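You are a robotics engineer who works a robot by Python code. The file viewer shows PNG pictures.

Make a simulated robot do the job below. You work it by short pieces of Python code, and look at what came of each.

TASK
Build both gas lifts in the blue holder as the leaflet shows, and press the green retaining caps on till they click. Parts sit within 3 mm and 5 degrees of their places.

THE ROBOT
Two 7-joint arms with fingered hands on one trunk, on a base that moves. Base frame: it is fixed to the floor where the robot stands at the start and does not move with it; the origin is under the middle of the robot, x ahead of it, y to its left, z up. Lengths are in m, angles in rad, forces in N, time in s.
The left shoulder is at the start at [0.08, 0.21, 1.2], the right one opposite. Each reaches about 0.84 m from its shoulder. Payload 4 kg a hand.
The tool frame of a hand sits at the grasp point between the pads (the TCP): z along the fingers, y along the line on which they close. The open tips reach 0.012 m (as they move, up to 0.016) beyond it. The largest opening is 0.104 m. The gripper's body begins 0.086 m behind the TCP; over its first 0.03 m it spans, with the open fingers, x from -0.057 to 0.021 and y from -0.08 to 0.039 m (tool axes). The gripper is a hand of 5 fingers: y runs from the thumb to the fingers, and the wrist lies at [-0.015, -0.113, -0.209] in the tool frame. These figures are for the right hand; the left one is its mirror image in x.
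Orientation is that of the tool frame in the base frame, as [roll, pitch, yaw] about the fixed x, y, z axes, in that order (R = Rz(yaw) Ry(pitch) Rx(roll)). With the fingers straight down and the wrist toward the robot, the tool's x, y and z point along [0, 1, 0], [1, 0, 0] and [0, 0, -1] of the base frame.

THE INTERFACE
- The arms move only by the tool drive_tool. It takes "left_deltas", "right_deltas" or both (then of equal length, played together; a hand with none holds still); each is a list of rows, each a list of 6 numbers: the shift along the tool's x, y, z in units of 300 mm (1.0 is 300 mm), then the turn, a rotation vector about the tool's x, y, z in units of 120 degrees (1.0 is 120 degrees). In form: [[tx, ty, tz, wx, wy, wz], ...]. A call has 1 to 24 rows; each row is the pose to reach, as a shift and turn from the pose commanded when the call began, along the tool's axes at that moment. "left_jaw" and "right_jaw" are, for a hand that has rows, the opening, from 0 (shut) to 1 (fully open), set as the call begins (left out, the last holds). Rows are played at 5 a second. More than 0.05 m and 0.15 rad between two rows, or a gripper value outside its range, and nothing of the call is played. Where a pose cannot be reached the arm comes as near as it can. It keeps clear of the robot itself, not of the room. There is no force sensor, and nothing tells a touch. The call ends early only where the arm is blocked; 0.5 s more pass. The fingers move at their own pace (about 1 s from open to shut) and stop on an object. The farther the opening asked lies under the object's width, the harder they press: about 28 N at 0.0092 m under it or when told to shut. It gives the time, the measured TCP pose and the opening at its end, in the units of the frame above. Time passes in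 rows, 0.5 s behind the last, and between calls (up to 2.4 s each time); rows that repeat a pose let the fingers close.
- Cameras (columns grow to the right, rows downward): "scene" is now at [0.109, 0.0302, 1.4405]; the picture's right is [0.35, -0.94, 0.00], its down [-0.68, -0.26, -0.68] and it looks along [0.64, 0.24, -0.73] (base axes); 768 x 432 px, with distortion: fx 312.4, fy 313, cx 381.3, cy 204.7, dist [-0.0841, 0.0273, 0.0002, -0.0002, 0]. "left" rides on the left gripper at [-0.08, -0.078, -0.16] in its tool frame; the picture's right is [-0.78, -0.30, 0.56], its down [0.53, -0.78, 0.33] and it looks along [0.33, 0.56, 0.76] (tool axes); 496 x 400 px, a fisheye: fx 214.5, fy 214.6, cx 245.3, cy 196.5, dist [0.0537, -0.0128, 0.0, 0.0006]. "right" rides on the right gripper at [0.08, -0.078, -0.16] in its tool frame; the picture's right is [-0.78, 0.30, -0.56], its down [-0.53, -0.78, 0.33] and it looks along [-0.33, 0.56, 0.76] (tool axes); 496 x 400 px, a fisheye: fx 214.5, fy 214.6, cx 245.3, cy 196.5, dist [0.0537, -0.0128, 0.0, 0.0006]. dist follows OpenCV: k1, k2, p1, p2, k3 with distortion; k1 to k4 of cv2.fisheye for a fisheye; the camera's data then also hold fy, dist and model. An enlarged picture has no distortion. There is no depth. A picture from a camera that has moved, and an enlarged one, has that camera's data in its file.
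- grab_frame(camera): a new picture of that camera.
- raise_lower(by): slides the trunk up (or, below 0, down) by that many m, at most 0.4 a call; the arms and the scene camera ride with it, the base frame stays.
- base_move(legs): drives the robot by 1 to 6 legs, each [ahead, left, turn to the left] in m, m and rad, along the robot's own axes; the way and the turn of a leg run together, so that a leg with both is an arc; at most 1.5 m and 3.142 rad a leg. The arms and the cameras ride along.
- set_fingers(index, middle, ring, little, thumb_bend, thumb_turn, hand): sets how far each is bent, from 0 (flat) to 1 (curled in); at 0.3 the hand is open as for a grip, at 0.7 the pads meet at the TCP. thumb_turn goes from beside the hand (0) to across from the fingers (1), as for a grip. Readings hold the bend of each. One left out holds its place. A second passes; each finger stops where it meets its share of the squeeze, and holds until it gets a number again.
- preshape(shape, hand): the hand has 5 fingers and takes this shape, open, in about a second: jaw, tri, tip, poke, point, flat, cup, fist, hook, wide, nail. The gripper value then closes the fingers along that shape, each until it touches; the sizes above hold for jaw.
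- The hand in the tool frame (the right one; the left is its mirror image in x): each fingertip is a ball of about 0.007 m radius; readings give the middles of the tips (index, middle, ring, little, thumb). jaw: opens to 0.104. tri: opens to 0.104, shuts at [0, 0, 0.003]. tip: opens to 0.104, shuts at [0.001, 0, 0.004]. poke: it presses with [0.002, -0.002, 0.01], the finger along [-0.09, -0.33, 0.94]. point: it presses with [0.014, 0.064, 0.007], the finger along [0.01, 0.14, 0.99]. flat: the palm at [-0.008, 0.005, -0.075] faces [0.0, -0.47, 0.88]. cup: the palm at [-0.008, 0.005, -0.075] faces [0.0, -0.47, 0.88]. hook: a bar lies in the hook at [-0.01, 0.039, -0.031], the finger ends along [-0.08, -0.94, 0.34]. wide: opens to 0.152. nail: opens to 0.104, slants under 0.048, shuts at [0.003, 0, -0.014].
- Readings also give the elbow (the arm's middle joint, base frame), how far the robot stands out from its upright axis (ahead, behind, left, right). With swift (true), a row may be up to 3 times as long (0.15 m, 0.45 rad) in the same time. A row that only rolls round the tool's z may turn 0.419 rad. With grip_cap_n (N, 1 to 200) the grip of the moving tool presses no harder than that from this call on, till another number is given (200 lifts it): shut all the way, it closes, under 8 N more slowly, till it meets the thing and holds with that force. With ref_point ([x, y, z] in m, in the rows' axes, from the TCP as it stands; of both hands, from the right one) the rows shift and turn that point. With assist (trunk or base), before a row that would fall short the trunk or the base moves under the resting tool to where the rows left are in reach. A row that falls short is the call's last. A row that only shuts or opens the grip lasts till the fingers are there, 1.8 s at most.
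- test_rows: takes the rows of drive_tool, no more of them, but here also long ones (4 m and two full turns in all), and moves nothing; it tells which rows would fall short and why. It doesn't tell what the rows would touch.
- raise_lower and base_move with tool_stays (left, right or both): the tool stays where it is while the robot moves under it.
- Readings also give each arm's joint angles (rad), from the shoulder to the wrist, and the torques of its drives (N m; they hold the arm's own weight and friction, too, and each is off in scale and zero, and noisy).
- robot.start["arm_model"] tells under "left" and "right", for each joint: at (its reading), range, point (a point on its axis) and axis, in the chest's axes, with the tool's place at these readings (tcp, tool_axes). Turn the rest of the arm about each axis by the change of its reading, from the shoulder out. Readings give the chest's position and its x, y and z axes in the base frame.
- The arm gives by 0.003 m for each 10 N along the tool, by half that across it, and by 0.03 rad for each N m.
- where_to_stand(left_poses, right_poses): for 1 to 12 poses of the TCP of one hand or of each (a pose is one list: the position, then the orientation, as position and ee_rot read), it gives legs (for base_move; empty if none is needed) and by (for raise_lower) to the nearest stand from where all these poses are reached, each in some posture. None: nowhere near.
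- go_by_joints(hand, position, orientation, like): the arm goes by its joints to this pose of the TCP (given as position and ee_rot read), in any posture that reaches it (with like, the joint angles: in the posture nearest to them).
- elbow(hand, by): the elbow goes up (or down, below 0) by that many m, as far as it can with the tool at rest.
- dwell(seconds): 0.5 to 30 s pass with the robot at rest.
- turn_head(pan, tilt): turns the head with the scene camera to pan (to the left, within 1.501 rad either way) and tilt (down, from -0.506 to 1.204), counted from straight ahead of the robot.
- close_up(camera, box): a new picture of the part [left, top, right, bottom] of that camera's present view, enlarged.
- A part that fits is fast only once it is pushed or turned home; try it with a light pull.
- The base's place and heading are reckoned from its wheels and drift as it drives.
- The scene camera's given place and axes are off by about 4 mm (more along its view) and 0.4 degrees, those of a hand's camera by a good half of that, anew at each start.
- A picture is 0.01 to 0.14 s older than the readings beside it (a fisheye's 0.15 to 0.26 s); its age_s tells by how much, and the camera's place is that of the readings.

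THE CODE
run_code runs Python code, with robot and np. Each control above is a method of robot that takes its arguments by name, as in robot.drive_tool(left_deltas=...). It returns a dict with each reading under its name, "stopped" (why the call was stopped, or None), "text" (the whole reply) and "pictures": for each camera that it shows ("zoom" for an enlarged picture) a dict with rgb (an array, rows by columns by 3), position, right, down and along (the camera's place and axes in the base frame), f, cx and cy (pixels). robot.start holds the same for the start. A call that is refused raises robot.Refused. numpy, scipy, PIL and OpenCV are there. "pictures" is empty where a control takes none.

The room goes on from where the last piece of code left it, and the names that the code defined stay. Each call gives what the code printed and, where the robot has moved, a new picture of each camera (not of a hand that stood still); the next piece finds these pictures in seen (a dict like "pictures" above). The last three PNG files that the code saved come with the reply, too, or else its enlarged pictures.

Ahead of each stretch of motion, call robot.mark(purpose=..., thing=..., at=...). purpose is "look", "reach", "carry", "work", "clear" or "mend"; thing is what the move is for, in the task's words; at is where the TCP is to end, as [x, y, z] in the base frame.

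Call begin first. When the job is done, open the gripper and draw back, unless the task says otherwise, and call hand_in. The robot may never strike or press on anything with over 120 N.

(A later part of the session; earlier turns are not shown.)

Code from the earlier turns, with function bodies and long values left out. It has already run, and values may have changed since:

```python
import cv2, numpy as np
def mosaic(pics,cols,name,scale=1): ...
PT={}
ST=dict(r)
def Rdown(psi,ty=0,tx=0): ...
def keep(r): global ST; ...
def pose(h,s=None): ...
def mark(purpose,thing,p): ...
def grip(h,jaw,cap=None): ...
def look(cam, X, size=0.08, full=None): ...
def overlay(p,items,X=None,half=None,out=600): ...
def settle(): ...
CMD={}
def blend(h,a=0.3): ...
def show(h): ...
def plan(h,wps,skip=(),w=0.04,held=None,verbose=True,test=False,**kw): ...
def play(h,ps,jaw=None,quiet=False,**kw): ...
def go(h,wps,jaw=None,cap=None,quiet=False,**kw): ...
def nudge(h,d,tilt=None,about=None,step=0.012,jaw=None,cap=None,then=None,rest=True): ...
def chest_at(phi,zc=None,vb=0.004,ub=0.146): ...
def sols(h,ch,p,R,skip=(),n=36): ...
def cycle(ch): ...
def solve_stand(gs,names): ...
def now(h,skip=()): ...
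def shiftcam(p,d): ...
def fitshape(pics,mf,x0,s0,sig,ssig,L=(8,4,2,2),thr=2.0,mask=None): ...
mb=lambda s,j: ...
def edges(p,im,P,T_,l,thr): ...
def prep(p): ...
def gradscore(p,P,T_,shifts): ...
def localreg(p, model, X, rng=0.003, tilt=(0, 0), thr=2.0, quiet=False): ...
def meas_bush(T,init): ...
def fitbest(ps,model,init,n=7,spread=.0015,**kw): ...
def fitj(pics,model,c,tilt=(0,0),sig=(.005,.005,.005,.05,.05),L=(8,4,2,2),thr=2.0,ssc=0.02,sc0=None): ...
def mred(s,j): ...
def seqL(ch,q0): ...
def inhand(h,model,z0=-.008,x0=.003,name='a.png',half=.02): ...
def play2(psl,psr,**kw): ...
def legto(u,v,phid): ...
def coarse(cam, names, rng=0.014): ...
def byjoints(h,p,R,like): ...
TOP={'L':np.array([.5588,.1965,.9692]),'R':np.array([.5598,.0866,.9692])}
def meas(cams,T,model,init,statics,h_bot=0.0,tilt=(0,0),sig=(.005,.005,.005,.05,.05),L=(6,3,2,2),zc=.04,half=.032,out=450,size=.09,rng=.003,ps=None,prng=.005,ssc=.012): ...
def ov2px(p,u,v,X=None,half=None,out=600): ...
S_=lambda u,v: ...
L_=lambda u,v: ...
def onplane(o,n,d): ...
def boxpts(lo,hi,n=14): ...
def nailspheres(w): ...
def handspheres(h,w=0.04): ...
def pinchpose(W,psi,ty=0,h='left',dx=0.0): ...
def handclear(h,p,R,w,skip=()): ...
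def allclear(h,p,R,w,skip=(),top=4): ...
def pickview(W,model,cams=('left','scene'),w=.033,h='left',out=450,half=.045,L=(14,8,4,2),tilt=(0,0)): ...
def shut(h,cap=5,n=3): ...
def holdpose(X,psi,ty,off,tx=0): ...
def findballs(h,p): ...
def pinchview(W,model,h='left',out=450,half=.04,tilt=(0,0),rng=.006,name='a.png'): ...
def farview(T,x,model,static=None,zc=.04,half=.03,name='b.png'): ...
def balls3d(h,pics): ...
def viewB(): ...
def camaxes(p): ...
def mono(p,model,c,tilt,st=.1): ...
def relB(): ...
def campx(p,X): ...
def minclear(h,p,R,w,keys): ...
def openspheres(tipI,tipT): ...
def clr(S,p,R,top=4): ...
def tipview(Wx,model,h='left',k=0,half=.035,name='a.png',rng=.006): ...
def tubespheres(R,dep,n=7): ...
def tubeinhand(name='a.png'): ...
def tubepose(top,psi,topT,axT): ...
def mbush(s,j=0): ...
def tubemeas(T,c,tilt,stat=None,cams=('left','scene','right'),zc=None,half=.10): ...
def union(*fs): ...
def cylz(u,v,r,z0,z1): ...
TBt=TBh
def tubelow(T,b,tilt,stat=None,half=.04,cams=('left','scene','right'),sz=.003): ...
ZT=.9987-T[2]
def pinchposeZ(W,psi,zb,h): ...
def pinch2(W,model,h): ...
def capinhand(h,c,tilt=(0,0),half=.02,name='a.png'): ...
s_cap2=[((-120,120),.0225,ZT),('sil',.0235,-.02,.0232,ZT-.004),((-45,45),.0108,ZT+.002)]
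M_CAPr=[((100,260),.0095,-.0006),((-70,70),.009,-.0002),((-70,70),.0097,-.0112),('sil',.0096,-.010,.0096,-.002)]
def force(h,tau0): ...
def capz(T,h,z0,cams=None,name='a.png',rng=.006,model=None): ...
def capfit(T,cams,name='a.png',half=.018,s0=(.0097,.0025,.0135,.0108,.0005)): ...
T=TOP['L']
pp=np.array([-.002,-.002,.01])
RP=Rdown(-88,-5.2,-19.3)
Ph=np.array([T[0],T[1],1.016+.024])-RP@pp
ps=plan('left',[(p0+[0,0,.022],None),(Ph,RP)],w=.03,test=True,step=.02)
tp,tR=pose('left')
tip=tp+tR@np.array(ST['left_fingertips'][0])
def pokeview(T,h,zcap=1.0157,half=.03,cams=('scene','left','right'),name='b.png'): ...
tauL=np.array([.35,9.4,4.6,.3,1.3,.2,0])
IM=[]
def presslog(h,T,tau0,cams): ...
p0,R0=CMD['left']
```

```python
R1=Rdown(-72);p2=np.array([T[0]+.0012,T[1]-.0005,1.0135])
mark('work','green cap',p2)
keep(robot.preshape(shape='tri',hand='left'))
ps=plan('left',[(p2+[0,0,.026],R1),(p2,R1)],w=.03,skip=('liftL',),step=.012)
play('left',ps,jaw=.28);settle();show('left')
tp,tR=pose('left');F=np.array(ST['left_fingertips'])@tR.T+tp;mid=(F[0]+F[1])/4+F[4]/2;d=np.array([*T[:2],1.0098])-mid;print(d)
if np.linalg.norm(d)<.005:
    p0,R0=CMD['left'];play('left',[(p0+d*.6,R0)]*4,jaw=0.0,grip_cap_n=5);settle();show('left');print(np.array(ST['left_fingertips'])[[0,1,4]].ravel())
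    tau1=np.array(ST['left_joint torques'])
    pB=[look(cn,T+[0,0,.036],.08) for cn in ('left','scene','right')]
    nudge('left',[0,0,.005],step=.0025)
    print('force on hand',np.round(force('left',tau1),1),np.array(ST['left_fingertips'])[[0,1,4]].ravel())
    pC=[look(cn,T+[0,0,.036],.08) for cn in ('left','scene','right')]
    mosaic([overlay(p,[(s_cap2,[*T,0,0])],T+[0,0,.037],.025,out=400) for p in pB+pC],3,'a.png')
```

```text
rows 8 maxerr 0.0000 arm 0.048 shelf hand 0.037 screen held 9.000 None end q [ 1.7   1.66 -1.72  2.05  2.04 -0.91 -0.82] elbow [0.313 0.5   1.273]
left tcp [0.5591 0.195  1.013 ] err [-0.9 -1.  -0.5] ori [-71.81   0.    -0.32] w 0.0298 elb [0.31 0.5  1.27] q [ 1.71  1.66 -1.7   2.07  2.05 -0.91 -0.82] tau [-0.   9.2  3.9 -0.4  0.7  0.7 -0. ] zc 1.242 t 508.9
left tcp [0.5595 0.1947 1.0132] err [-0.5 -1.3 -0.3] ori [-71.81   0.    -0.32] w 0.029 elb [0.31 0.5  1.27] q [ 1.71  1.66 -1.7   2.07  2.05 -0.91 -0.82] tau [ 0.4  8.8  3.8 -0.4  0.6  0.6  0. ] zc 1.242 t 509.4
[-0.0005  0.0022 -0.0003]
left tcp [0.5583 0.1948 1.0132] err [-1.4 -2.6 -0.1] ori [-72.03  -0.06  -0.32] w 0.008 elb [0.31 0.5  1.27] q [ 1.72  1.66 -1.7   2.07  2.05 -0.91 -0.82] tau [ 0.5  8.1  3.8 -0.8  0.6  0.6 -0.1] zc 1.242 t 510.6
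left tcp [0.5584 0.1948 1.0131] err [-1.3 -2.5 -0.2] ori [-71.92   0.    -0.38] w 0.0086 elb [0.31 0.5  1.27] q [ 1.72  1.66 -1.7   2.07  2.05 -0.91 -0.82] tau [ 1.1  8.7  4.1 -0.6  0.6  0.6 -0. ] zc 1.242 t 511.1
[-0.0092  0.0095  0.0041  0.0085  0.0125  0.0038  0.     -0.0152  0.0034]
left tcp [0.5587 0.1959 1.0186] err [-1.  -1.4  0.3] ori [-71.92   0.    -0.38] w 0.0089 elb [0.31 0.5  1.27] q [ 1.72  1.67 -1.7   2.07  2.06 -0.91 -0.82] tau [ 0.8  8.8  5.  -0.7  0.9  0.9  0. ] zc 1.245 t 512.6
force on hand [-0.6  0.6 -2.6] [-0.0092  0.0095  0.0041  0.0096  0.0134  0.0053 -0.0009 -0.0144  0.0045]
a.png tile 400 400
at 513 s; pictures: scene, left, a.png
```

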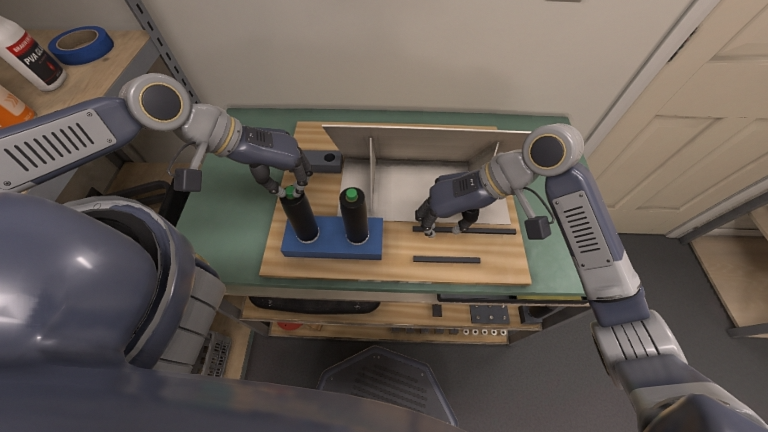

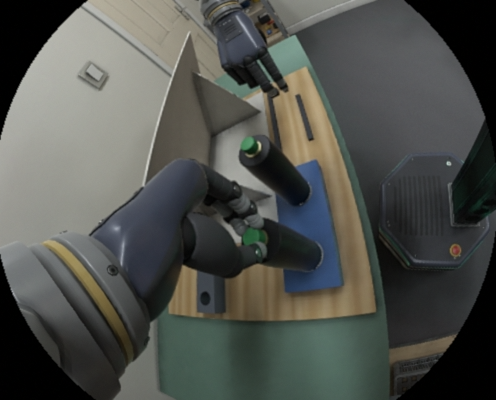

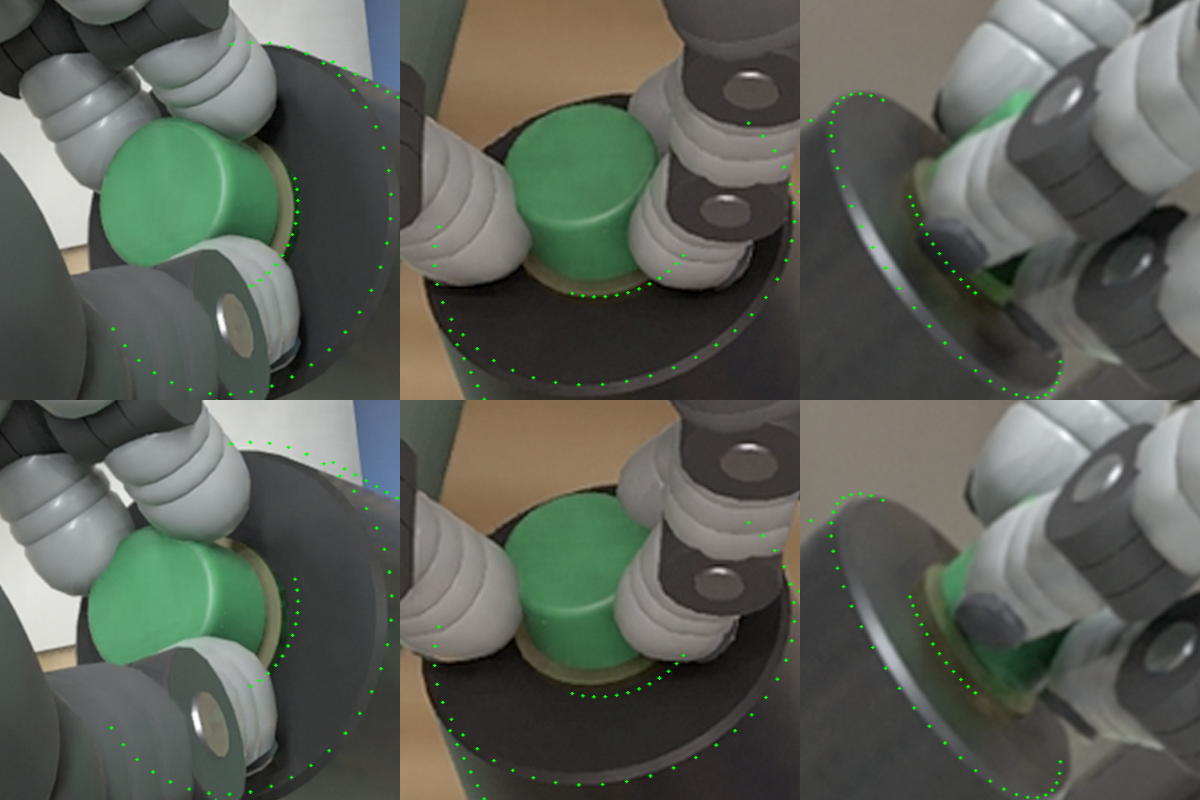

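```python
Pend=np.array([.60,.36,1.07])
mark('clear','green cap',Pend)
grip('left',.32,cap=200)
p0,R0=CMD['left']
ps=plan('left',[(p0*[1,1,0]+[0,0,1.06],None),(Pend,Rdown(-65))],w=.04,test=True)
play('left',ps,jaw=.6);settle();show('left');now('left')
out=[]
for k in 'LR':
    T=TOP[k];xf,pics=capfit(T,('scene','left','right'),name='tmp.png',s0=(.0096,.0014,.0136,.011))
    out+=[overlay(p,[],T+[0,0,.037],.022,out=300) for p in pics]
mosaic(out,3,'a.png')
out=[]
for k in 'LR':
    T=TOP[k]
    for cn in ('scene','left','right'):
        p=look(cn,T+[0,0,-.11],.09);out.append(overlay(p,[],T+[0,0,-.11],.04,out=300))
mosaic(out,3,'b.png')
M=(TOP['L']+TOP['R'])/2-[0,0,.04]
p=look('scene',M,.26);mosaic([overlay(p,[(TBt[:1]+TBt[2:],[*TOP[k][:2],.9992,0,0]) for k in 'LR']+[(None,np.array([PT[n] for n in ('hBL','hBR','hFL','hFR')]))],M,.14,out=700)],1,'c.png')
```

```text
left tcp [0.5591 0.1971 1.0186] err [-0.6 -0.2  0.3] ori [-71.92   0.    -0.38] w 0.0341 elb [0.31 0.5  1.28] q [ 1.72  1.67 -1.7   2.07  2.06 -0.91 -0.82] tau [ 0.6  8.6  3.9 -0.5  0.6  0.6 -0. ] zc 1.245 t 514.1
[[-0.0093, 0.0231, 0.0034], [0.0086, 0.0247, 0.0032], [0.0255, -0.0059, -0.0561], [0.0365, -0.0065, -0.0627], [-0.0004, -0.025, 0.0034]]
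rows 7 maxerr 0.0000 arm 0.050 shelf hand 0.024 liftL held 9.000 None end q [ 1.85  1.67 -1.55  1.6   2.26 -1.31 -1.17] elbow [0.267 0.5   1.275]
every row is in reach
left tcp [0.5982 0.3622 1.0702] err [-1.8  2.2  0.2] ori [-65.16   0.23  -0.21] w 0.0615 elb [0.26 0.5  1.23] q [ 1.86  1.52 -1.39  1.61  2.1  -1.45 -1.08] tau [ 0.  11.7  4.5 -0.3  0.8  0.4 -0. ] zc 1.242 t 515.9
left tcp [0.5983 0.362  1.0699] err [-1.7  2.  -0.1] ori [-65.16   0.23  -0.09] w 0.0615 elb [0.27 0.5  1.22] q [ 1.86  1.52 -1.39  1.61  2.1  -1.44 -1.08] tau [ 0.6 11.4  4.8 -0.5  0.9  0.5  0. ] zc 1.242 t 516.4
arm clearance now 0.048 shelf
cap r 9.45 gap 1.52 top over washer 13.74 washer r 11.04 washer shift 0.19 0.28
tmp.png tile 450 450
cap r 9.50 gap 1.45 top over washer 13.65 washer r 11.01 washer shift -0.43 0.47
tmp.png tile 450 450
a.png tile 300 300
b.png tile 300 300
c.png tile 700 700
at 516 s; pictures: scene, left, a.png, b.png, c.png
```

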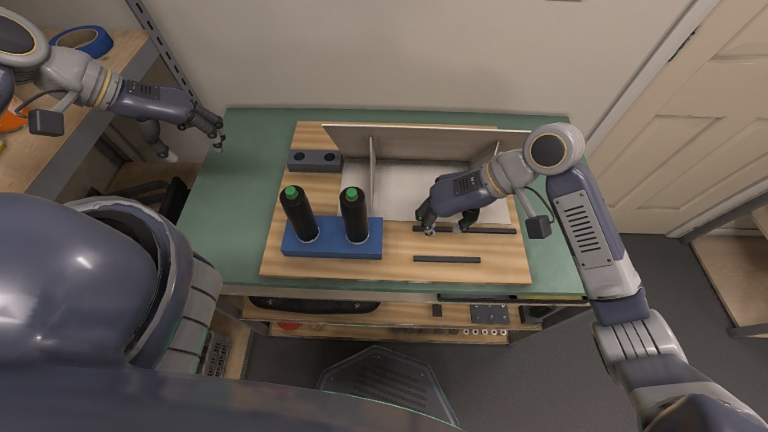

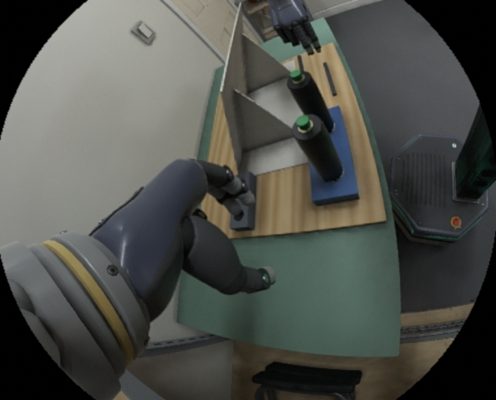

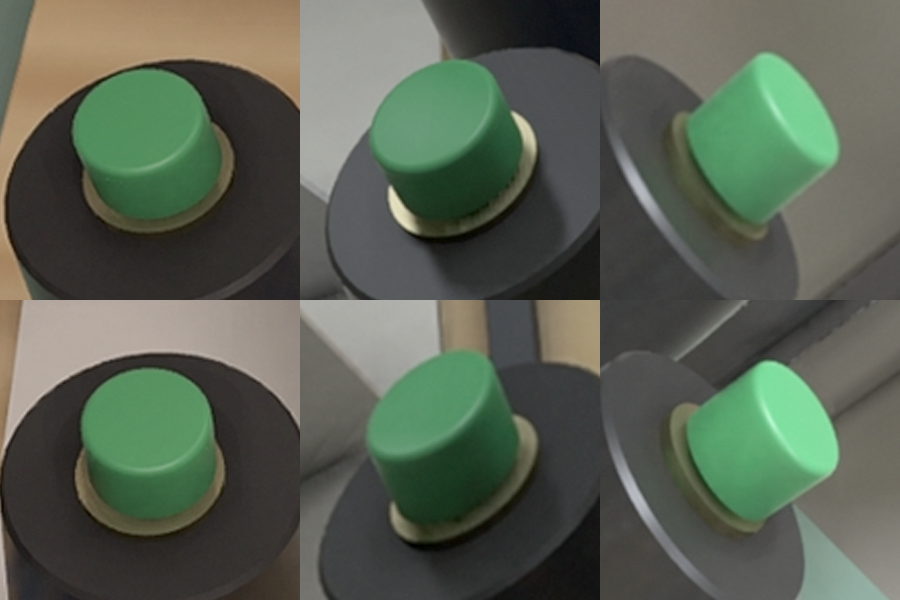

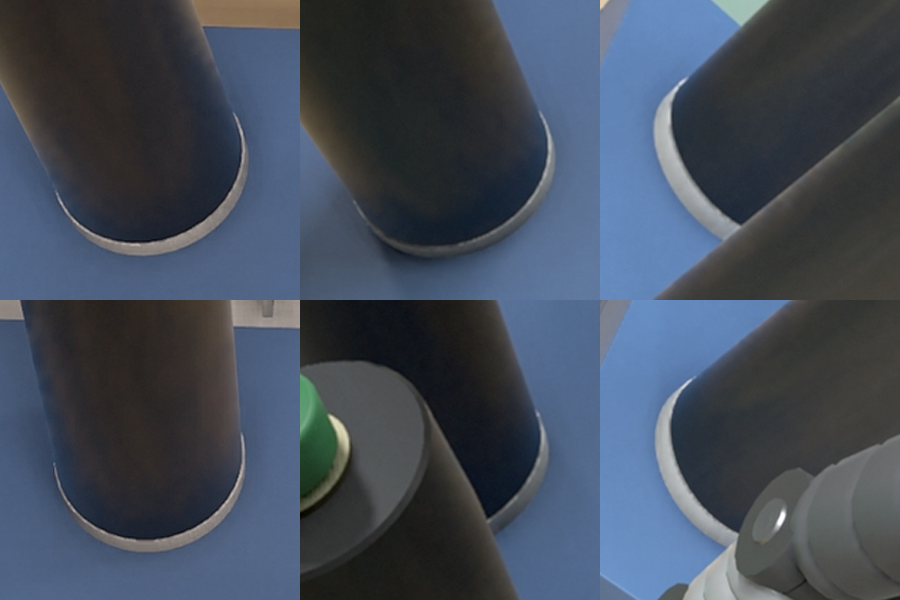

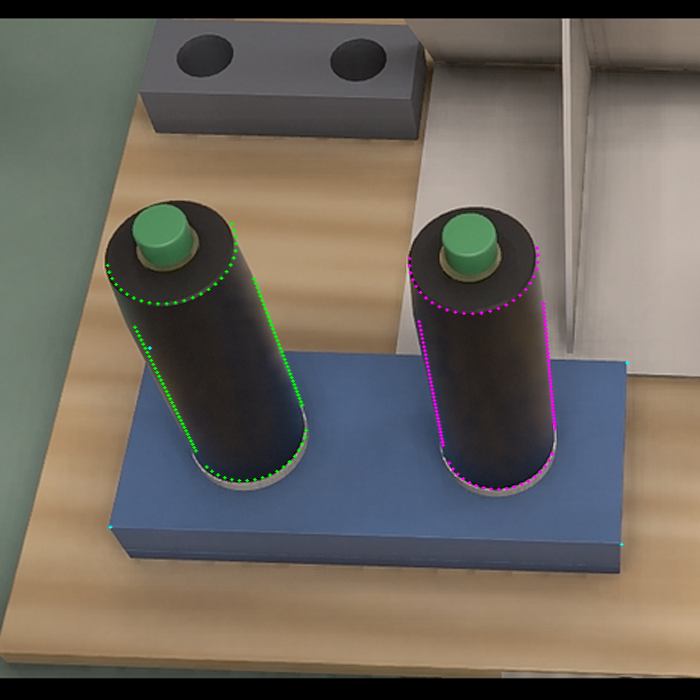

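```python
Pend=np.array([.49,-.20,1.02])
mark('clear','green cap',Pend)
ps=plan('right',[(Pend,Rdown(72))],w=.065,test=True)
play('right',ps,jaw=.6,grip_cap_n=200);now('right')
mosaic([overlay(look('scene',M,.26),[],M,.14,out=500)],1,'a.png')
```

```text
rows 5 maxerr 0.0000 arm 0.100 screen hand 0.079 screen held 9.000 None end q [ 0.69  0.77 -0.81  1.87  1.32 -1.88 -0.73] elbow [ 0.265 -0.373  1.017]
every row is in reach
right tcp [ 0.4908 -0.2001  1.0183] err [ 0.8 -0.1 -1.7] ori [71.83 -0.11  0.03] w 0.0614 elb [ 0.25 -0.41  1.04] q [ 0.81  0.86 -0.98  1.88  1.41 -1.76 -0.71] tau [-0.1 11.9  5.1  4.   0.5  0.9  0.1] zc 1.245 t 517.7
arm clearance now 0.188 screen
a.png tile 500 500
at 518 s; pictures: scene, right, a.png
```

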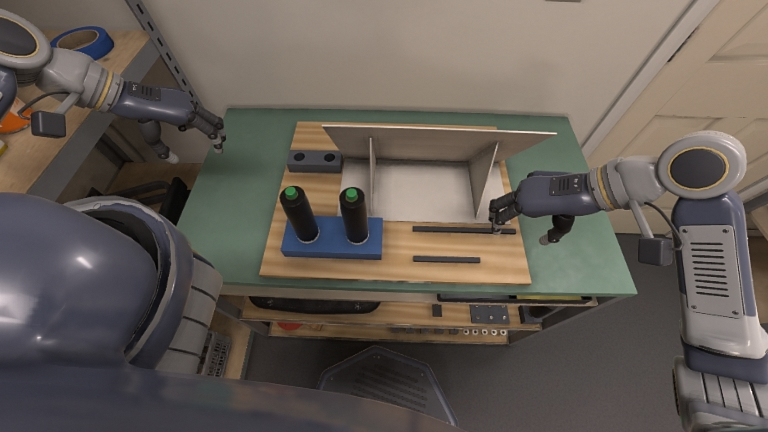

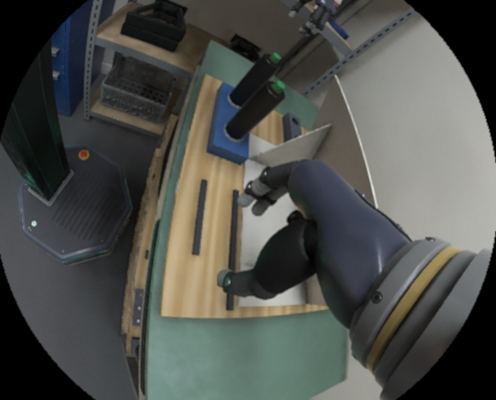

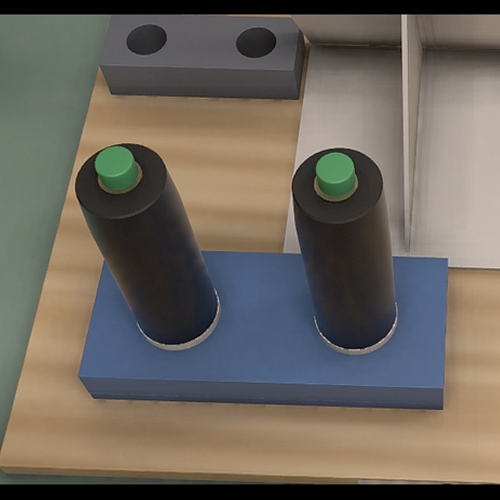

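Request:
hand_in()

```text
Handed in.
```

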